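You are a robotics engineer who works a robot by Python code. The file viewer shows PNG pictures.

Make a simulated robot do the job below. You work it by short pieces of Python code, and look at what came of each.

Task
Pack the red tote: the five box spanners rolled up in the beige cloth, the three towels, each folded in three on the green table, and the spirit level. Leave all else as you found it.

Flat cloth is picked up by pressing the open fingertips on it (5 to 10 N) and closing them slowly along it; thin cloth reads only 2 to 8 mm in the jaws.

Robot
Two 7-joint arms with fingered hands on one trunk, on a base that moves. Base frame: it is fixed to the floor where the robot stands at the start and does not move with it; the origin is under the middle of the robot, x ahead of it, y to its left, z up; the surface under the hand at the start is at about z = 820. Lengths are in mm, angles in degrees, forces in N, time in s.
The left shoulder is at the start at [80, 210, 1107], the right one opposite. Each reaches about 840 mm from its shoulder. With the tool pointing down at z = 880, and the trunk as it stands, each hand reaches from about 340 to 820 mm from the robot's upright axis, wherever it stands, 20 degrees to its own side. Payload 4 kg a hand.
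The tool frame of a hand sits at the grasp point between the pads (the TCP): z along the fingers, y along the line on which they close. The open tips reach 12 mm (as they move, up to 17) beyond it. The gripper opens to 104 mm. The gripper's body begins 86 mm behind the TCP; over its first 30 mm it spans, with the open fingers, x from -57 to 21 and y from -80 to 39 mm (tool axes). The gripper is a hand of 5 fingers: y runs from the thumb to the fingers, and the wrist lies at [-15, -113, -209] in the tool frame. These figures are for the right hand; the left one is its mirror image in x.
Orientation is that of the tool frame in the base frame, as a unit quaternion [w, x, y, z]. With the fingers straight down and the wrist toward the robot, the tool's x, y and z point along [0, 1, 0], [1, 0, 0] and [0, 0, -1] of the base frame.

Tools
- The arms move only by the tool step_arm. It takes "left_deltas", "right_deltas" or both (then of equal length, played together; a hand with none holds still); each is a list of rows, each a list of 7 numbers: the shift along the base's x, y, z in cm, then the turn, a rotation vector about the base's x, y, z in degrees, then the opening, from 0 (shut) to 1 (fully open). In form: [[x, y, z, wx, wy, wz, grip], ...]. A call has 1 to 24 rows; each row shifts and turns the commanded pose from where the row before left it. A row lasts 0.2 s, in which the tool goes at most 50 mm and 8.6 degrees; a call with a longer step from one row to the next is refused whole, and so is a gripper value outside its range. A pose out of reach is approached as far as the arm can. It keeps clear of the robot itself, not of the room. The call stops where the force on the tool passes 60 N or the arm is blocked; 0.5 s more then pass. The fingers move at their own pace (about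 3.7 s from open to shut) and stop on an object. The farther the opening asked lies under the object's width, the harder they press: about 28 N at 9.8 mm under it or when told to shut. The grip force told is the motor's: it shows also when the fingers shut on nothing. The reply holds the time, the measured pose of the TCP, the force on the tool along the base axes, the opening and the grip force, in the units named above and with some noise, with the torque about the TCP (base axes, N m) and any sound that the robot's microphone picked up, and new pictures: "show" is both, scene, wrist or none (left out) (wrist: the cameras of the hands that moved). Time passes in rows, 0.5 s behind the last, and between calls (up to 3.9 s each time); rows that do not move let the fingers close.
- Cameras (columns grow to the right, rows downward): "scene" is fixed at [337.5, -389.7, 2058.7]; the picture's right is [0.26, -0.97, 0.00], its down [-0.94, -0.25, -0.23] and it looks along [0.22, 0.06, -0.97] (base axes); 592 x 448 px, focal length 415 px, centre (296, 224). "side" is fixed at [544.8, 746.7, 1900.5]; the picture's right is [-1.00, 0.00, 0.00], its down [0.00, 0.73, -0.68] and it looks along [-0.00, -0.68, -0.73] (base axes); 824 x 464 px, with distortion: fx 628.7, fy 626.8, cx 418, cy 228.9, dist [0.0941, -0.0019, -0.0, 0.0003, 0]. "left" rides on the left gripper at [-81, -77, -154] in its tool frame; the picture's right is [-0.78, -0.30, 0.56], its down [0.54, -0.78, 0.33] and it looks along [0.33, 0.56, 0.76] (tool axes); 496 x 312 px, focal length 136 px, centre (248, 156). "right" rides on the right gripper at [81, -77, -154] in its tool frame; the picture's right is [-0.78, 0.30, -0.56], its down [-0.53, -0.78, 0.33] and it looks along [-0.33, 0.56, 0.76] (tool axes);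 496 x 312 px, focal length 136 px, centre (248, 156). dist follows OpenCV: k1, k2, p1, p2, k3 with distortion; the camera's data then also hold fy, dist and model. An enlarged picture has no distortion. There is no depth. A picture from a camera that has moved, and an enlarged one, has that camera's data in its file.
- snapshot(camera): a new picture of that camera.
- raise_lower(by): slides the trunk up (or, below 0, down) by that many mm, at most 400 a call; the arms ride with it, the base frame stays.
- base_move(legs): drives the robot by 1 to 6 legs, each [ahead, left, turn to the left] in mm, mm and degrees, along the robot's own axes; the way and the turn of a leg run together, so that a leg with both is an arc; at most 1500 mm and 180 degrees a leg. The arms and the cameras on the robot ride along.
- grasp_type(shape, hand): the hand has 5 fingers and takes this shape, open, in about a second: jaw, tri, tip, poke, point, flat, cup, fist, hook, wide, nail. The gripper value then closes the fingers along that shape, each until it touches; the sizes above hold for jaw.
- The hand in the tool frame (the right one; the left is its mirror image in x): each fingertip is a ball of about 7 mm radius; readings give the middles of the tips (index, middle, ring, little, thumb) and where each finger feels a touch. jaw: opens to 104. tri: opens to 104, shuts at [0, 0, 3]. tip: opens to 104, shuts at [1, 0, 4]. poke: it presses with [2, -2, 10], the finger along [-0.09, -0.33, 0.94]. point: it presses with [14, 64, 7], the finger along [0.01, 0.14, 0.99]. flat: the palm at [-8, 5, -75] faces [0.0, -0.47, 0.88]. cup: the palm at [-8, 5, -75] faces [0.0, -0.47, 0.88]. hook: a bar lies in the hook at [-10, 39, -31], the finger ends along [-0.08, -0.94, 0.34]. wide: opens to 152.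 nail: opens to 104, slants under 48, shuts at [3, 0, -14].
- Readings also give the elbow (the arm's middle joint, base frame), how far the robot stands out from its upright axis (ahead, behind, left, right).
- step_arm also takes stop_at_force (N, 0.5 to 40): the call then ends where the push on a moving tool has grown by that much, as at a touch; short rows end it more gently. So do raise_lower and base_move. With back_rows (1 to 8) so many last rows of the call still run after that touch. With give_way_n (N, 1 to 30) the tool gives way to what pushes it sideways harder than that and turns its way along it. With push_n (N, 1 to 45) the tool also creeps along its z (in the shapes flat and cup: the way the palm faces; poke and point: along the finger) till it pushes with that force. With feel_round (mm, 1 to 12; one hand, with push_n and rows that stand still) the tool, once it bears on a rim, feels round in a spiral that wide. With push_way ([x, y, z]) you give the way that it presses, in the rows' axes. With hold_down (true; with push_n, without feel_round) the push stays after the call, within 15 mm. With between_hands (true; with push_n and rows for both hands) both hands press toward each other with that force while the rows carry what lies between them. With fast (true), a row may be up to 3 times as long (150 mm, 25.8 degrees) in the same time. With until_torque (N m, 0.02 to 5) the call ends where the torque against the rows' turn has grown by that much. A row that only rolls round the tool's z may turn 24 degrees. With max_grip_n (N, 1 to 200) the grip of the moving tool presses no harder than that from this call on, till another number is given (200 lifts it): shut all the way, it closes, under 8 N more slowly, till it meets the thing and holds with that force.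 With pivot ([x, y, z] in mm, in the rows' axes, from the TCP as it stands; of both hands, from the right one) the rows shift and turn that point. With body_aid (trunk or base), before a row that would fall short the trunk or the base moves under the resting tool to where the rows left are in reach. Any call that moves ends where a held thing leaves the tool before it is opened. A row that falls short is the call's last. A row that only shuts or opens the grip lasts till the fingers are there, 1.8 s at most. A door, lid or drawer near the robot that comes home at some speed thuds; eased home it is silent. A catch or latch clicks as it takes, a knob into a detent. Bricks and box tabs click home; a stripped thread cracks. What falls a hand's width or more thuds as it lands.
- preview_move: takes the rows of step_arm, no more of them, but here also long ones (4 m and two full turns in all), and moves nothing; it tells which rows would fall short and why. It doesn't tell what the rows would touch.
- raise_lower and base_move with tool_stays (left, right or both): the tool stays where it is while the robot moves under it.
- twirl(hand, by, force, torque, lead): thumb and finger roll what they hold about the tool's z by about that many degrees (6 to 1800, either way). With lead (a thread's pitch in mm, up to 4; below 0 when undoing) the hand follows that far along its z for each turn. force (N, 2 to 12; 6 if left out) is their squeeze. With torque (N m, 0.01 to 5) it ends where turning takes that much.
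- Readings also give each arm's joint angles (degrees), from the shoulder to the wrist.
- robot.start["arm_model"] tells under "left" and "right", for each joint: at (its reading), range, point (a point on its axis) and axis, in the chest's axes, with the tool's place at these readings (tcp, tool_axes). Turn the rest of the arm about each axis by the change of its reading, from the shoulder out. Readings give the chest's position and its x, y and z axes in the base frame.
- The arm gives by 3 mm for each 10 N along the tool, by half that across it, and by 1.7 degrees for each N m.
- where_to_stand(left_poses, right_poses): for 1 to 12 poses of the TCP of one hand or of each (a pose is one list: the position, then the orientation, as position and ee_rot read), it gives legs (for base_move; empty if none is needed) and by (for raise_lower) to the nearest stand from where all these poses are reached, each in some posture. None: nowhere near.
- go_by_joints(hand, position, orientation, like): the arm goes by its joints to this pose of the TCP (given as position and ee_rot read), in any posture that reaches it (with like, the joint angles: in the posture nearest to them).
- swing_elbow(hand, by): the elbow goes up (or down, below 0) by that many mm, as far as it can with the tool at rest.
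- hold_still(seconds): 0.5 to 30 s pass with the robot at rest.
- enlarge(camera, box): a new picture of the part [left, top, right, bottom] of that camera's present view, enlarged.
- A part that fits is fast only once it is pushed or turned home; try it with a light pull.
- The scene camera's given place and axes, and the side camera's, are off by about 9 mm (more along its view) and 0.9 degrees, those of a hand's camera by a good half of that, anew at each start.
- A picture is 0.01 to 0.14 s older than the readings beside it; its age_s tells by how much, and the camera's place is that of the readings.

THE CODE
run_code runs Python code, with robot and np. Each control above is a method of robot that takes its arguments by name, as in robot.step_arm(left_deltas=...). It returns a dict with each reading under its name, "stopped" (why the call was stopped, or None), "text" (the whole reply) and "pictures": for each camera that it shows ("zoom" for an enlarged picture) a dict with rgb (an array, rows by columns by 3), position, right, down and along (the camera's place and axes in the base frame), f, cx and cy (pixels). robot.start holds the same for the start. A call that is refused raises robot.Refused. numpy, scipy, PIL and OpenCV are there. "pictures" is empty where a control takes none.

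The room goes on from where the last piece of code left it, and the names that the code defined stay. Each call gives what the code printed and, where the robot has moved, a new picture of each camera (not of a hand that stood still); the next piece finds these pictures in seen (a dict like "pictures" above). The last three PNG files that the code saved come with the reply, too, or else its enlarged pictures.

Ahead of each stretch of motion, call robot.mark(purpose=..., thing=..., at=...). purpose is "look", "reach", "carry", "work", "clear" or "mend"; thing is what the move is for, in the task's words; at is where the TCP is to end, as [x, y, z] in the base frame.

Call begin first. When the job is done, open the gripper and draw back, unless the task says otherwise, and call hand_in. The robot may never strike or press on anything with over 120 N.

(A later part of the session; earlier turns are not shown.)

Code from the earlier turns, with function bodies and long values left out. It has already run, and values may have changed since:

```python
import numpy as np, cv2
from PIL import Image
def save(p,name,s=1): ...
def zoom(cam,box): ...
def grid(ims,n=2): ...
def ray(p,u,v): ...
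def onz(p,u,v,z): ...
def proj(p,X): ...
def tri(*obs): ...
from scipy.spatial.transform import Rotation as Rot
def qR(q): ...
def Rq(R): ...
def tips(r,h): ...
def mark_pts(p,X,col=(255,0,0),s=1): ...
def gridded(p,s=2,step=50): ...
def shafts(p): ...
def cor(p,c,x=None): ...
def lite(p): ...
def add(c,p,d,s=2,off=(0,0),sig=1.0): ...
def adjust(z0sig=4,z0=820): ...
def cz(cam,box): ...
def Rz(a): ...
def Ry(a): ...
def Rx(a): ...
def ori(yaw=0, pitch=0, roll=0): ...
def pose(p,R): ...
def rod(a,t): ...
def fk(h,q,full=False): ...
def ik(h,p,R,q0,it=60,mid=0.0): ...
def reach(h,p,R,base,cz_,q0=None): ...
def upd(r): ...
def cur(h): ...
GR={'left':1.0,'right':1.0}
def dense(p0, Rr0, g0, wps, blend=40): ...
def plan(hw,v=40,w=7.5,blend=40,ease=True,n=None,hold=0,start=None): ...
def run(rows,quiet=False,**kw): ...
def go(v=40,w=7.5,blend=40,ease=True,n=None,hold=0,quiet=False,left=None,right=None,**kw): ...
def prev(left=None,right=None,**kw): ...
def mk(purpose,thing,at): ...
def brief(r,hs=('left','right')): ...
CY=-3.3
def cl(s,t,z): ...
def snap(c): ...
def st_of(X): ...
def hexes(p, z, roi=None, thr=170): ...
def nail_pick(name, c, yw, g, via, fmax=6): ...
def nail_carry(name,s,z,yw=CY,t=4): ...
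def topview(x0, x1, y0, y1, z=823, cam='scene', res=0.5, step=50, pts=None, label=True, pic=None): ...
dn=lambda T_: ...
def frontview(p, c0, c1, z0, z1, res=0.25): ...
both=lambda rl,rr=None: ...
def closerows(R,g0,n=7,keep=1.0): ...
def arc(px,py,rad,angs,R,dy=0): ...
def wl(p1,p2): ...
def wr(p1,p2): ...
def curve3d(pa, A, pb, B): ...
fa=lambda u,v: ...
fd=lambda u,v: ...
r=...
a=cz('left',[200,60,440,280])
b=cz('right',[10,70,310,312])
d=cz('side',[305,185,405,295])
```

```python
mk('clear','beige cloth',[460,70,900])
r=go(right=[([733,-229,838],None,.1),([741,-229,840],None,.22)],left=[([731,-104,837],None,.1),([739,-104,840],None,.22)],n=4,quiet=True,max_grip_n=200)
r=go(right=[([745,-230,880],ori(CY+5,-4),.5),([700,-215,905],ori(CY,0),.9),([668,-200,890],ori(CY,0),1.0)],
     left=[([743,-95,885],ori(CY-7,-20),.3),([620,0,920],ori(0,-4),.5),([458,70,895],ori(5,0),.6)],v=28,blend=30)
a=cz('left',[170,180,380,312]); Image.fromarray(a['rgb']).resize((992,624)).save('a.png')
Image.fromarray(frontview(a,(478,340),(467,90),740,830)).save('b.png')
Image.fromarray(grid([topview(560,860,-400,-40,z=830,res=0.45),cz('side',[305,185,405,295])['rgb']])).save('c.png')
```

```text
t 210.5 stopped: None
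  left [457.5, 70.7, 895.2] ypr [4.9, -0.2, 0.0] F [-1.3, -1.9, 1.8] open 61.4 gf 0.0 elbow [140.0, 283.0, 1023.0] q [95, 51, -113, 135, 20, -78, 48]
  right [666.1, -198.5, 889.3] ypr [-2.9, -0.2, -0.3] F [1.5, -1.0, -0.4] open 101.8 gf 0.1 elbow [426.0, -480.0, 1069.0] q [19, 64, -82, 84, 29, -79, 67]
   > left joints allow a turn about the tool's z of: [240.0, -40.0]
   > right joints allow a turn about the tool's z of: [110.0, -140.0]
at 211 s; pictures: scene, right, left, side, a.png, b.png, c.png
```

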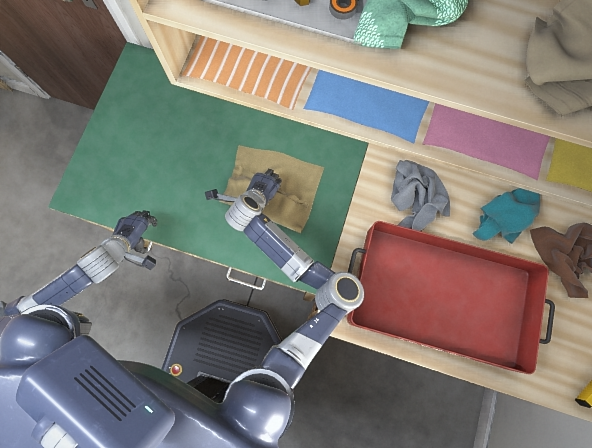

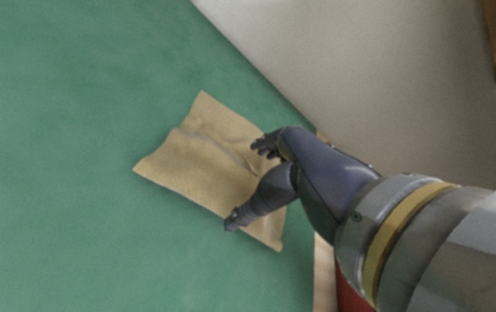

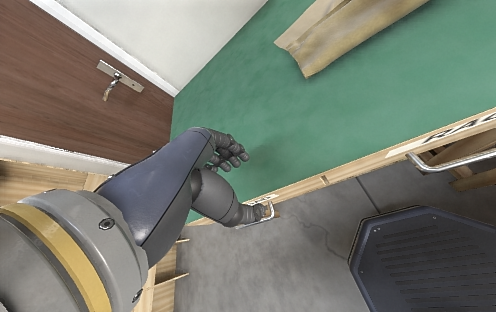

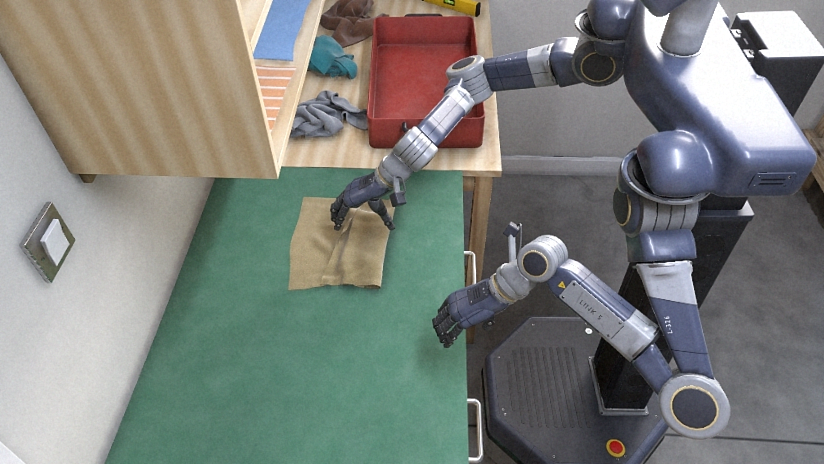

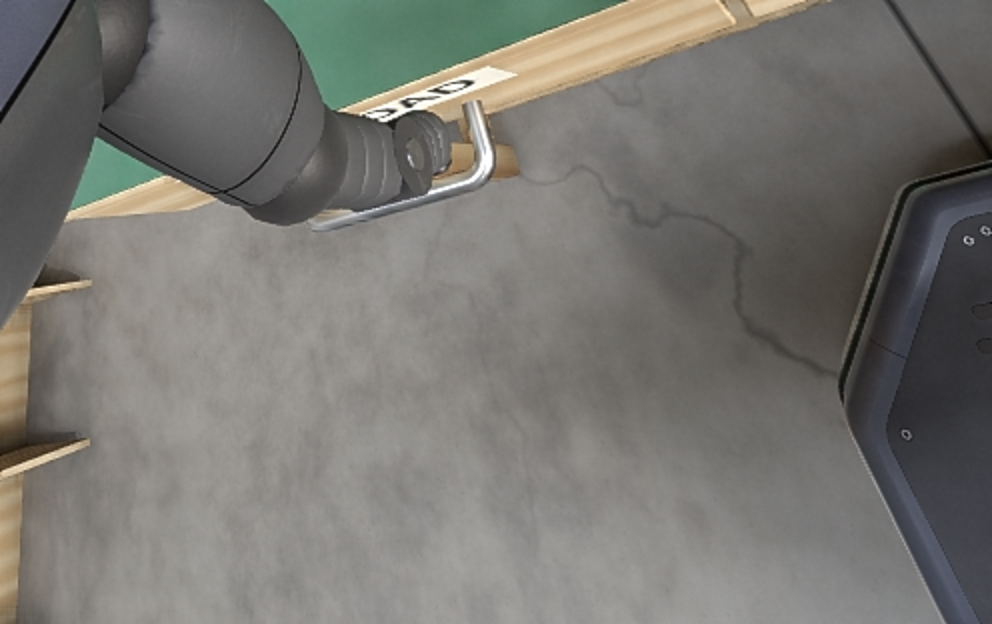

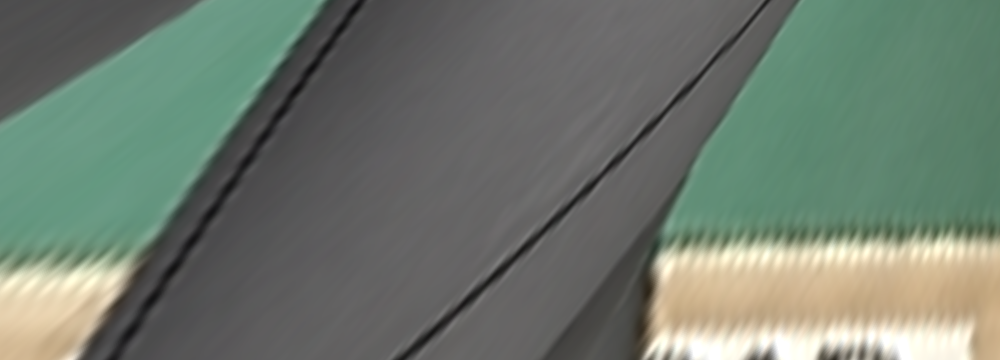

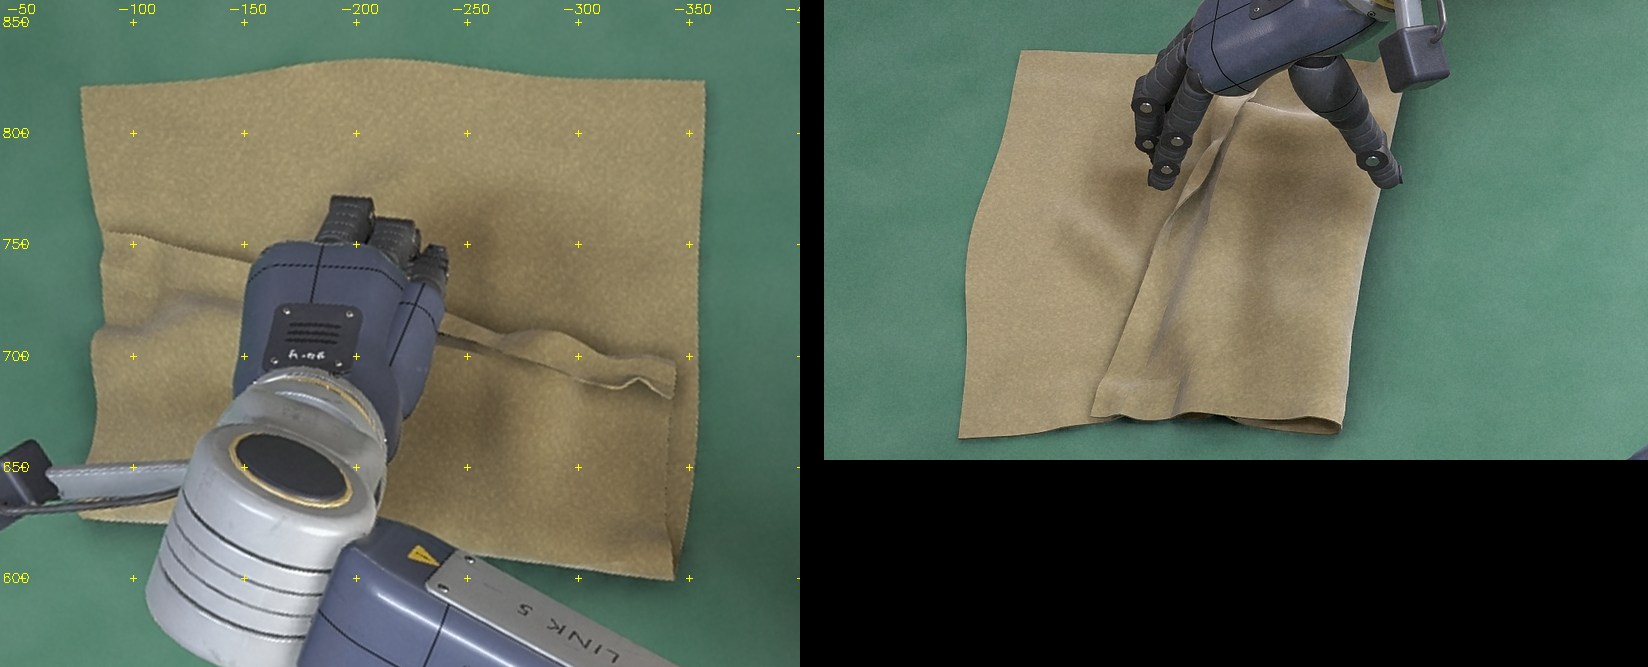

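```python
YB=-7
mk('work','beige cloth roll',[650,-200,836])
r=go(right=[([665.5,-201,865],ori(YB,1),1.0),([665.5,-201,836.5],ori(YB,1),1.0)],v=10,blend=10,stop_at_force=12); print(tips(r,'right').round(1))
Image.fromarray(grid([cz('right',[130,90,310,260])['rgb'],cz('side',[305,195,405,295])['rgb']])).save('a.png')
```

```text
t 213.2 stopped: None
  right [666.2, -201.4, 836.2] ypr [-7.1, 0.9, -0.0] F [1.3, -0.5, -1.3] open 101.8 gf 0.0 elbow [415.0, -473.0, 1045.0] q [19, 58, -86, 80, 22, -75, 74]
   > right joints allow a turn about the tool's z of: [100.0, -140.0]
[[ 724.7 -202.3  833.6]
 [ 724.1 -219.6  833.2]
 [ 721.3 -236.8  836.6]
 [ 713.6 -250.8  854.5]
 [ 607.7 -193.7  833.1]]
at 213 s; pictures: scene, right, side, a.png
```

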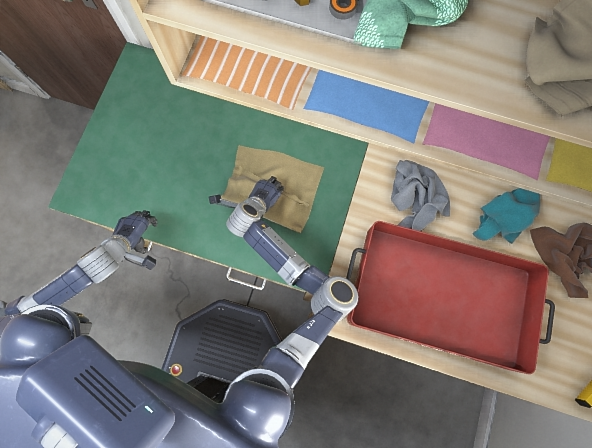

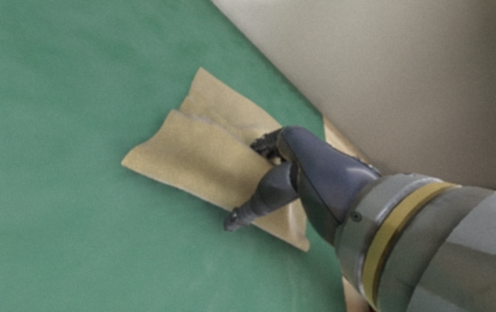

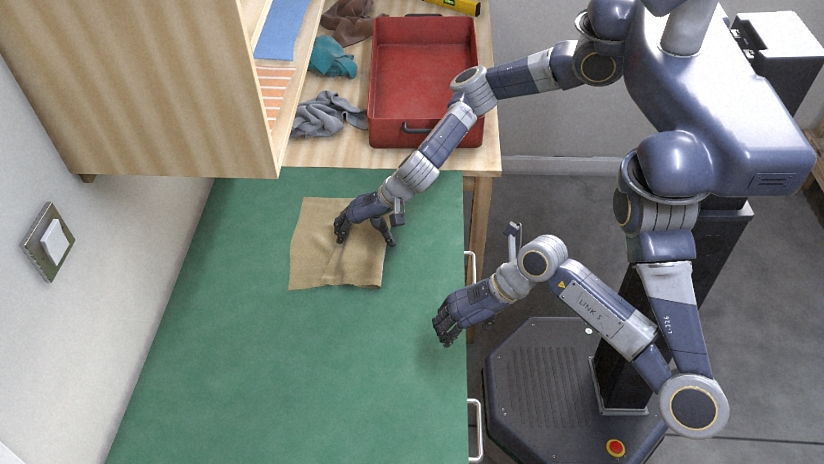

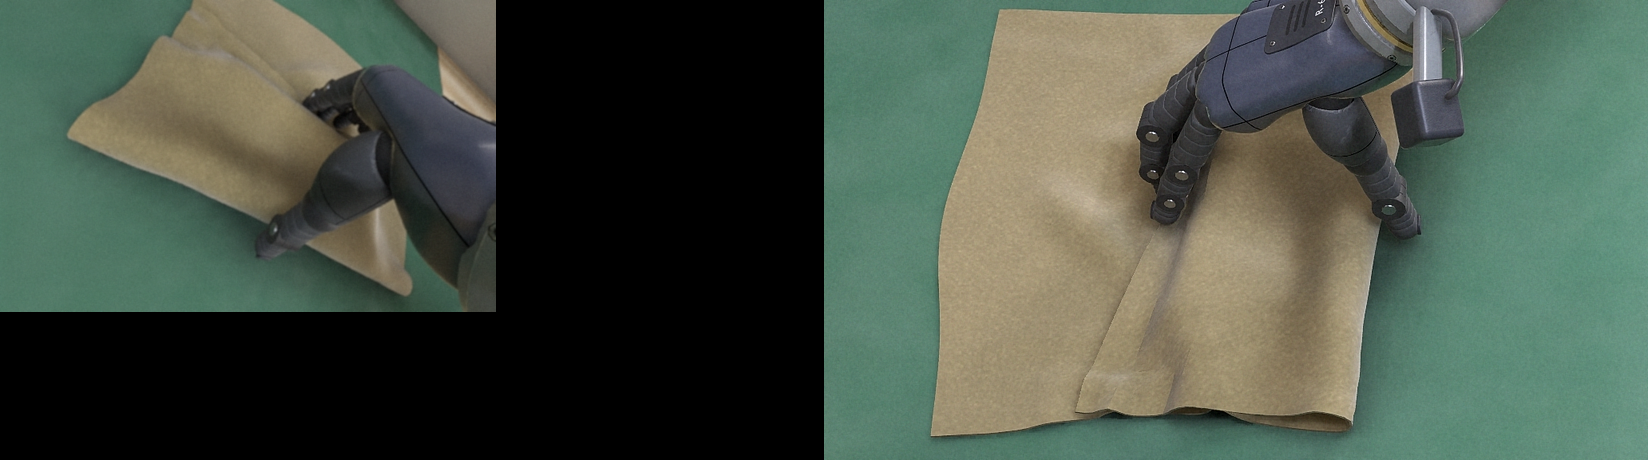

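```python
u=np.array([np.cos(np.radians(YB)),np.sin(np.radians(YB))])
n=10
rows=[[float(-0.18*u[0]),float(-0.18*u[1]),-0.05 if i<2 else 0,0,0,0,float(0.98-0.04*(i+1))] for i in range(n)]+[[0,0,0,0,0,0,.58]]*2
r=run({'right_deltas':rows},max_grip_n=22); print(tips(r,'right').round(1))
Image.fromarray(grid([cz('right',[110,60,320,270])['rgb'],cz('side',[305,195,405,295])['rgb'],cz('left',[260,0,440,90])['rgb'],topview(560,860,-400,-40,z=830,res=0.5)])).save('a.png')
```

```text
t 216.2 stopped: None
  right [651.7, -199.9, 839.9] ypr [-6.9, 1.7, -0.1] F [7.0, 0.6, 5.7] open 93.0 gf 22.5 elbow [412.0, -478.0, 1044.0] q [20, 58, -88, 84, 20, -77, 76]
   > left_mean force: [-1.78, -0.95, 1.69]
   > right_mean force: [7.83, 0.05, 5.99]
   > right_touch: [[6.2, 47.9, 3.5], -, -, -, [-0.2, -39.9, 4.5]]
   > right joints allow a turn about the tool's z of: [110.0, -150.0]
[[ 705.4 -200.6  838.5]
 [ 704.5 -216.9  837.4]
 [ 701.1 -233.6  841.2]
 [ 692.4 -247.3  856. ]
 [ 604.2 -194.1  833.6]]
at 216 s; pictures: scene, right, side, a.png
```

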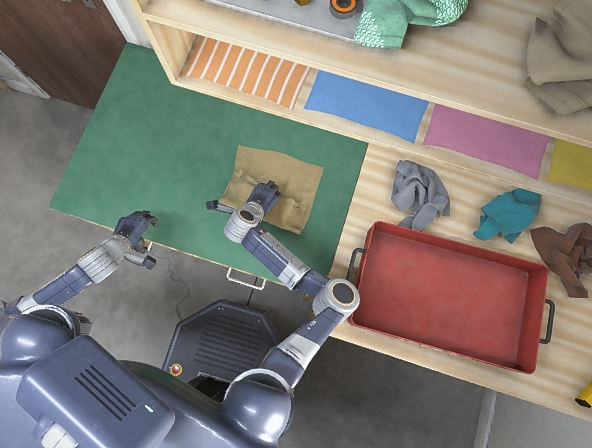

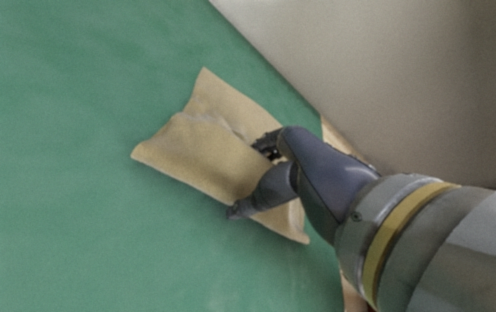

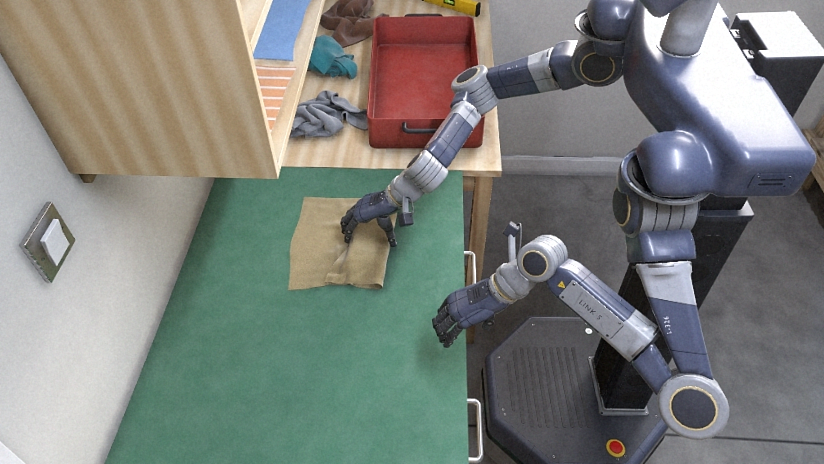

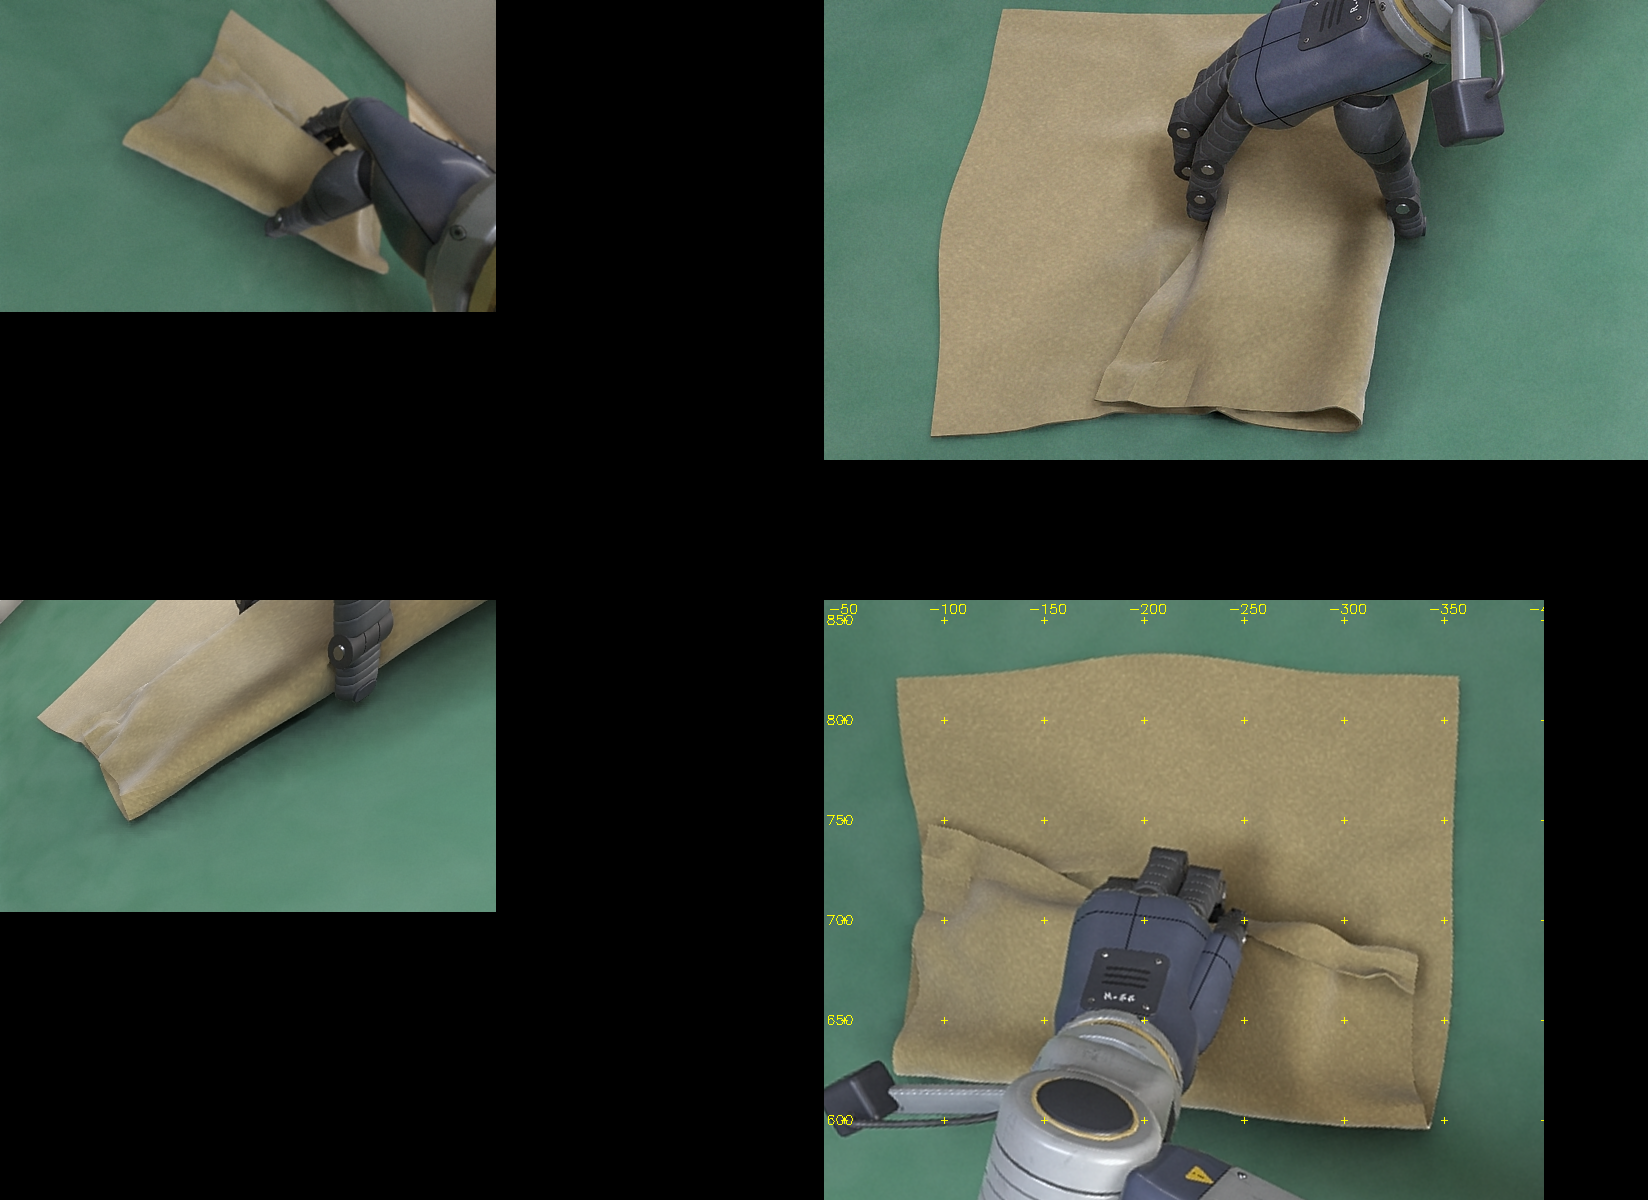

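```python
def pivot_path(h,piv,angs,yaw,g=None,shift=None):
    p,R_=cur(h); ax=Rz(yaw)@np.array([0,1.,0]); W=[]
    for i,a_ in enumerate(angs):
        Q=Rot.from_rotvec(np.radians(a_)*ax).as_matrix(); s=np.zeros(3) if shift is None else np.array(shift,float)*(i+1)/len(angs)
        W.append((np.array(piv)+Q@(p-np.array(piv))+s,Q@R_,g))
    return W
r=go(right=pivot_path('right',[700,-205,834],[6,12,18],YB),w=2.5,blend=3,hold=4); print(tips(r,'right').round(1))
def look4():
    Image.fromarray(grid([cz('right',[100,50,320,290])['rgb'],cz('side',[295,195,405,295])['rgb'],cz('left',[260,0,440,90])['rgb'],topview(560,860,-400,-40,z=830,res=0.5)])).save('a.png')
look4()
```

```text
t 219.0 stopped: None
  right [652.8, -199.3, 850.1] ypr [-7.2, -16.8, 0.1] F [0.7, 0.4, -3.6] open 32.6 gf 1.1 elbow [432.0, -457.0, 1063.0] q [14, 63, -77, 71, 42, -82, 61]
   > left_mean force: [-0.97, -0.3, -0.02]
   > right_mean force: [0.3, 0.44, -4.02]
   > right joints allow a turn about the tool's z of: [80.0, -110.0]
[[ 672.9 -195.   839.9]
 [ 673.9 -212.8  838.8]
 [ 691.2 -232.2  837.3]
 [ 670.7 -244.9  855.8]
 [ 627.4 -196.   855.1]]
at 219 s; pictures: scene, right, side, a.png
```

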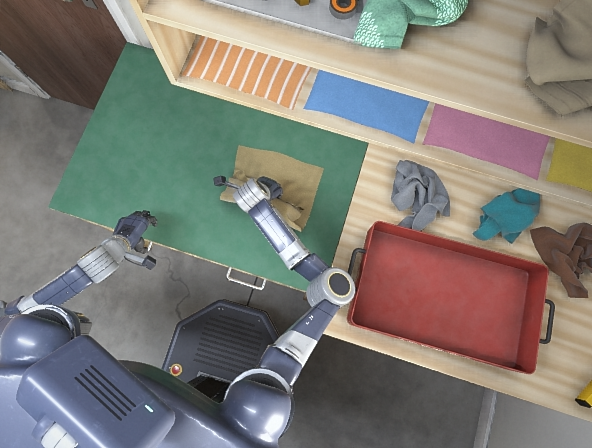

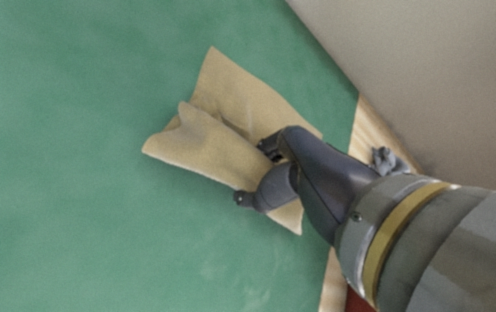

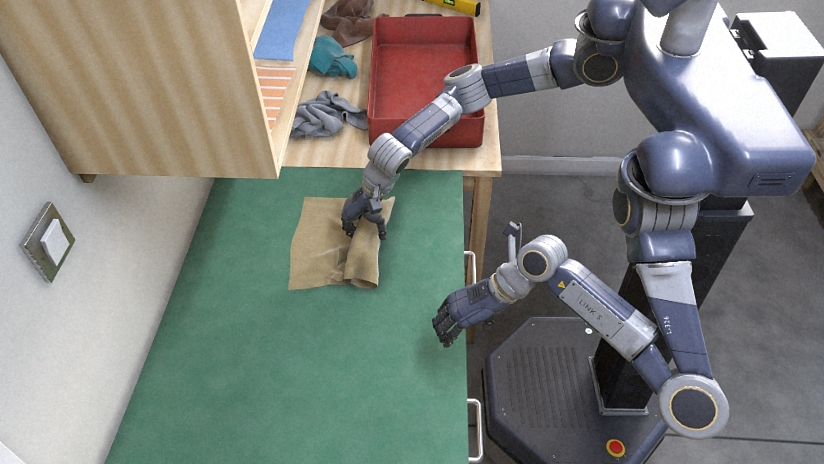

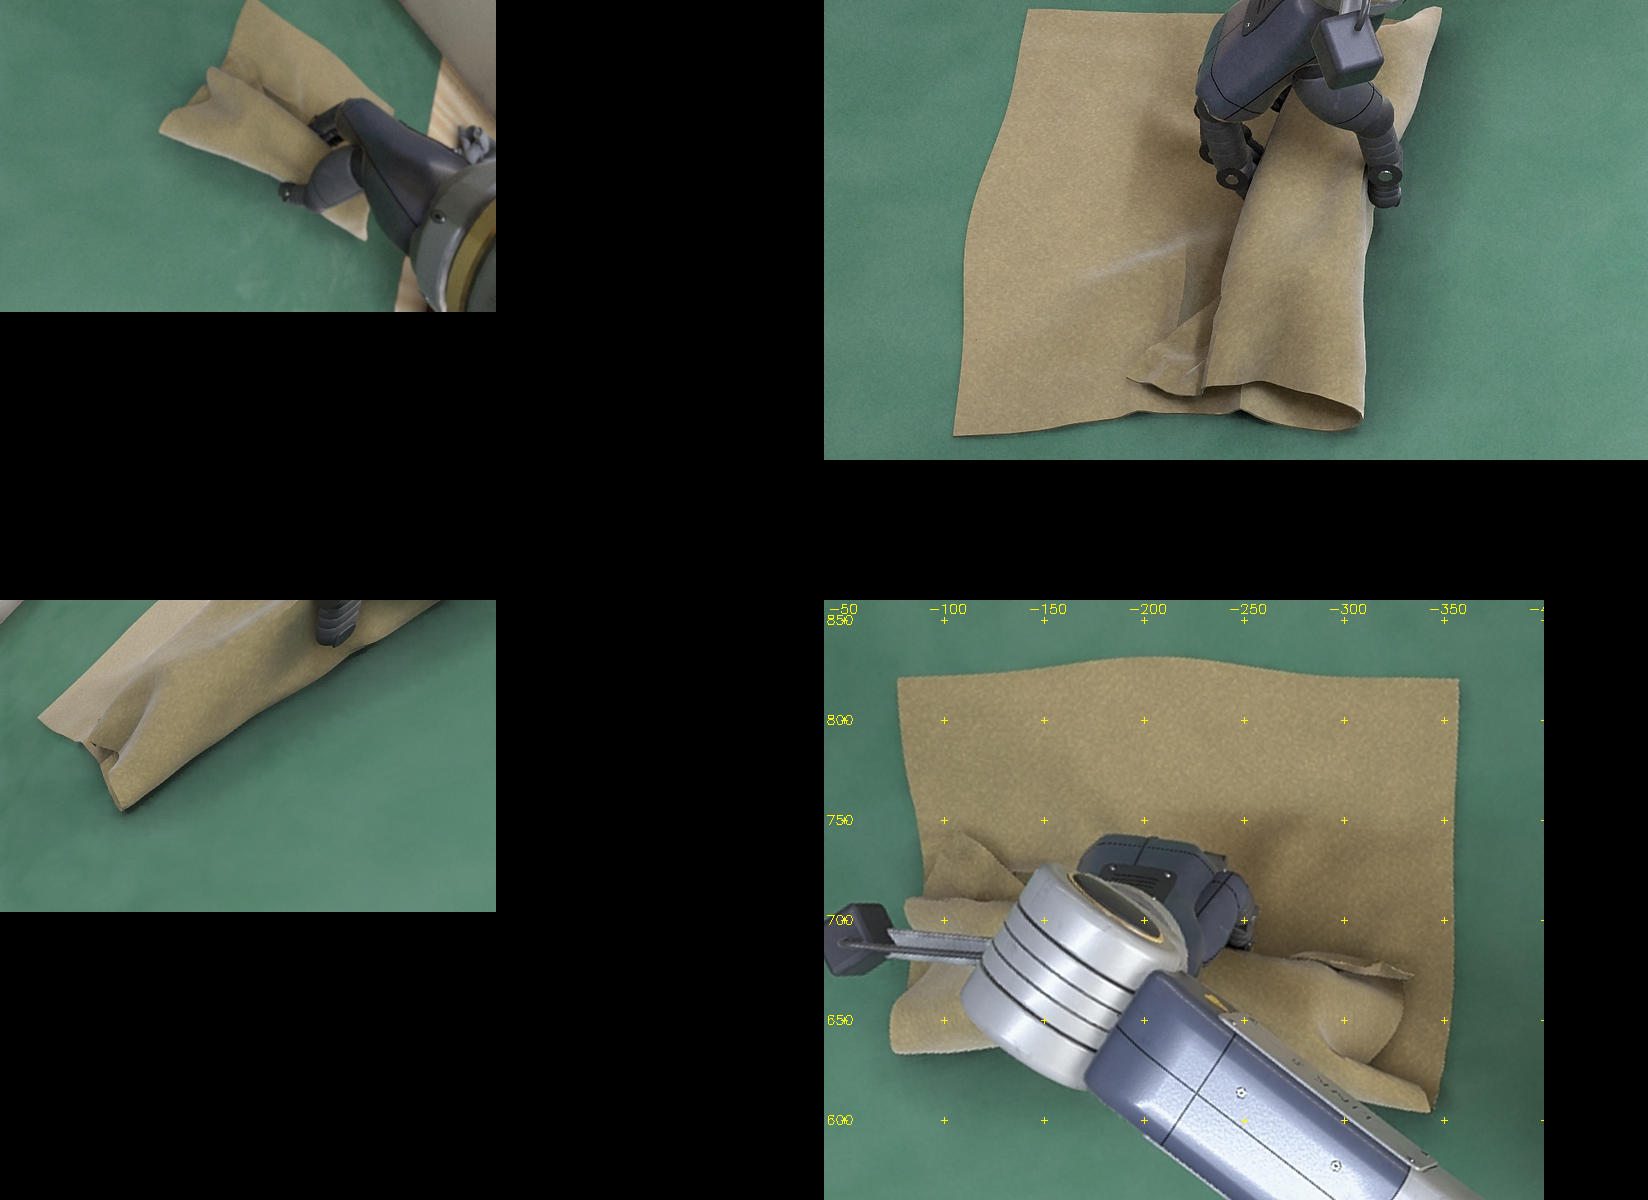

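```python
r=upd(robot.hold_still(seconds=0.5)); brief(r,['right']); print(tips(r,'right').round(1))
a=cz('side',[315,205,405,295]); b=cz('right',[130,85,310,245]); c_=cz('left',[265,5,395,85])
Image.fromarray(mark_pts(a,tips(r,'right'),s=2)).save('a.png'); Image.fromarray(grid([b['rgb'],c_['rgb']])).resize((1984,624)).save('b.png')
```

```text
t 219.6 stopped: None
  right [652.7, -199.3, 850.1] ypr [-7.2, -16.8, 0.1] F [0.6, 0.4, -3.4] open 32.8 gf 0.6 elbow [432.0, -457.0, 1063.0] q [14, 63, -77, 71, 42, -82, 61]
   > left_mean force: [-0.97, -0.3, -0.02]
   > right_mean force: [0.53, 0.53, -3.43]
[[ 672.8 -195.   839.9]
 [ 673.8 -212.8  838.8]
 [ 689.7 -232.9  838. ]
 [ 670.6 -244.9  855.8]
 [ 627.3 -196.   855.1]]
at 221 s; pictures: scene, side, a.png, b.png
```

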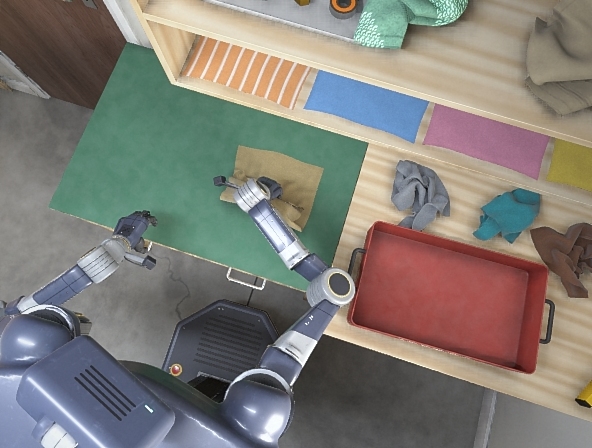

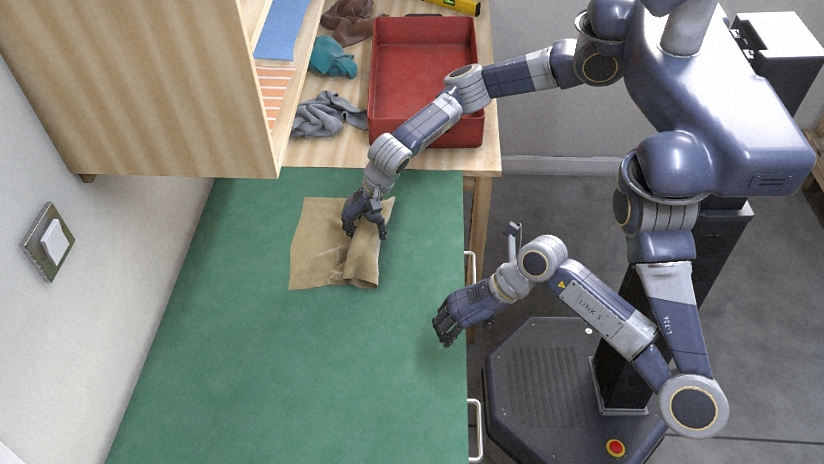

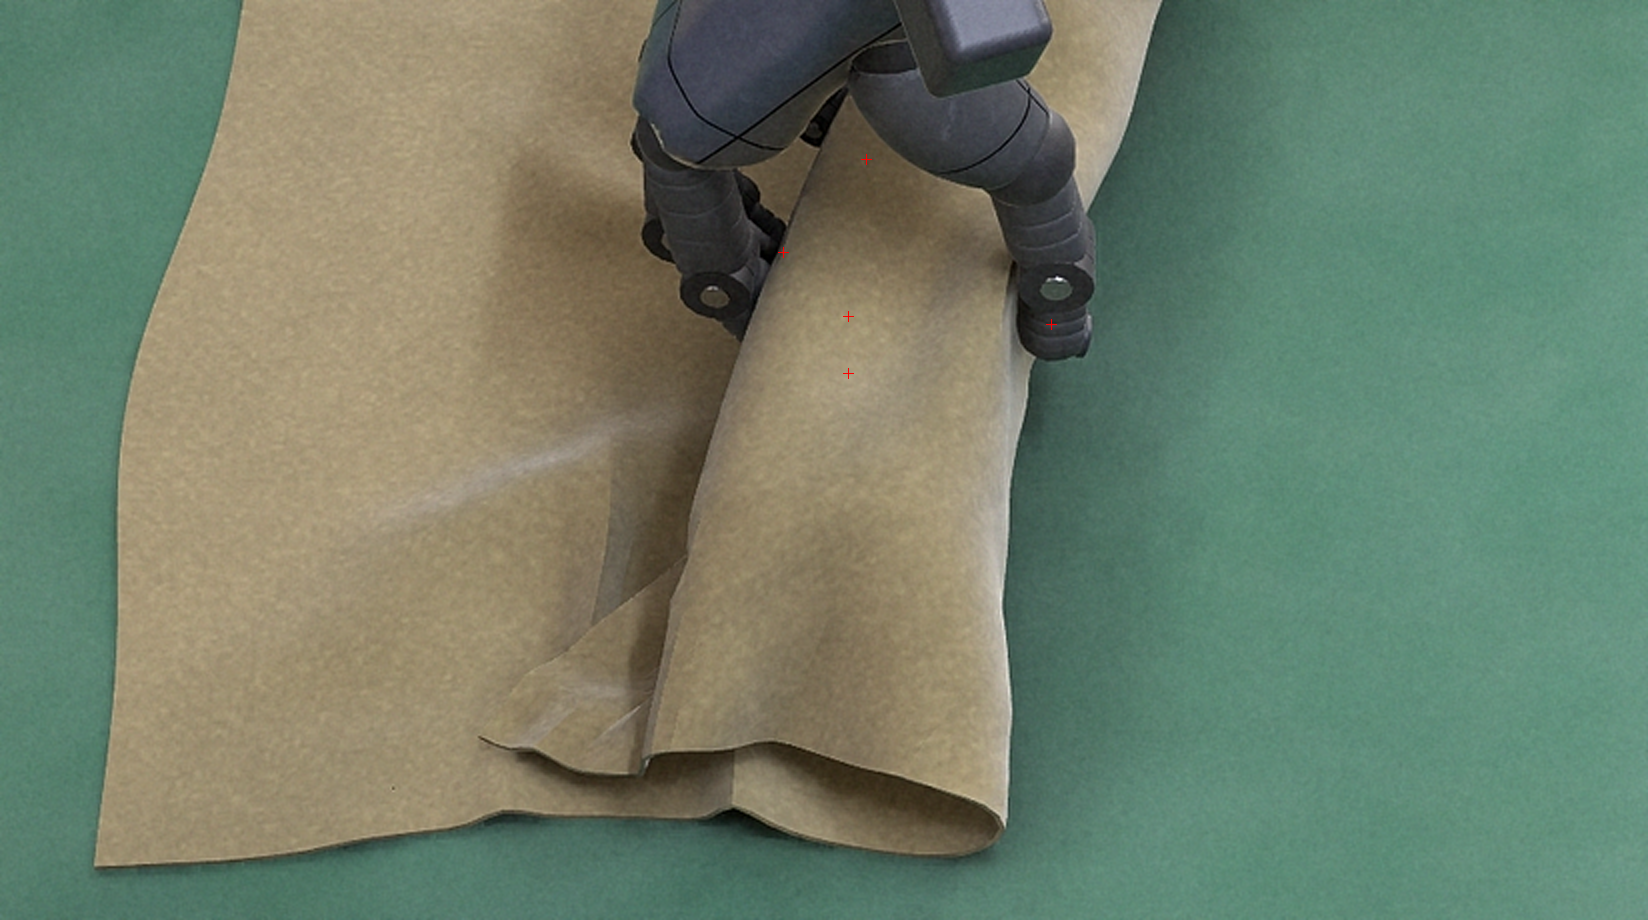

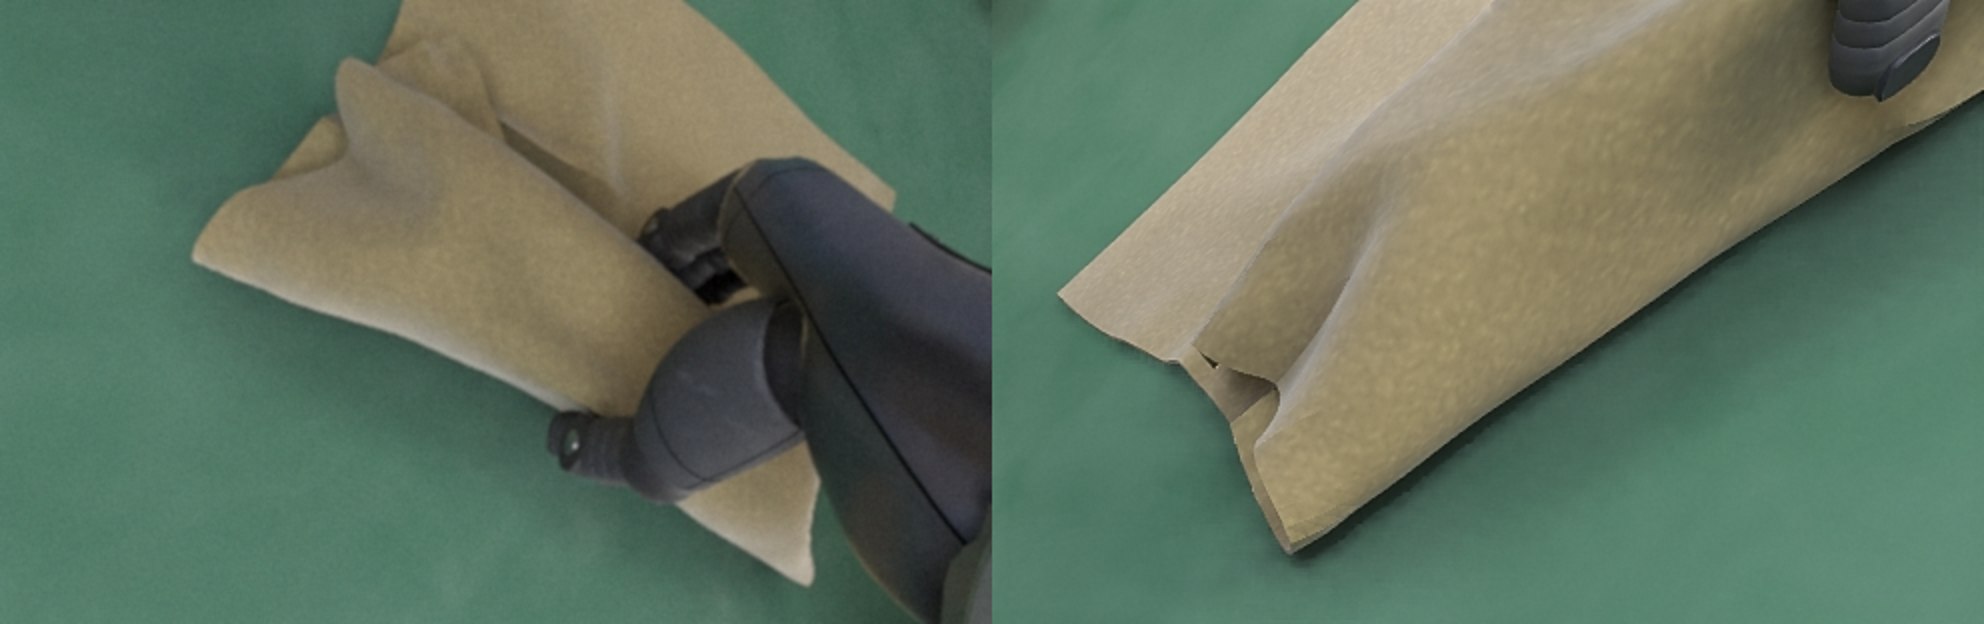

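```python
p,R_=cur('right'); GR['right']=0.36
yv=R_[:,1]
r=go(right=[(p+yv*6+[0,0,-4],R_,0.45),(p+yv*22+[2,0,2],R_,0.75)],n=10,blend=2,hold=1); print(tips(r,'right').round(1))
a=cz('side',[305,205,405,295]); b=cz('right',[110,85,310,265]); c_=cz('left',[265,0,415,85])
Image.fromarray(mark_pts(a,tips(r,'right'),s=2)).save('a.png'); Image.fromarray(grid([b['rgb'],c_['rgb']])).resize((1984,624)).save('b.png')
Image.fromarray(topview(560,860,-400,-40,z=835,res=0.4)).save('c.png')
```

```text
t 226.3 stopped: None
  right [675.5, -201.6, 845.6] ypr [-7.2, -16.8, 0.1] F [-2.2, -0.4, 0.4] open 73.8 gf 3.8 elbow [438.0, -448.0, 1071.0] q [12, 64, -76, 64, 44, -78, 58]
   > right joints allow a turn about the tool's z of: [70.0, -100.0]
[[ 715.2 -200.4  829.5]
 [ 714.5 -217.2  828.6]
 [ 711.3 -233.8  833.5]
 [ 714.8 -250.6  845.2]
 [ 632.6 -195.6  855.3]]
at 227 s; pictures: scene, right, side, a.png, b.png, c.png
```

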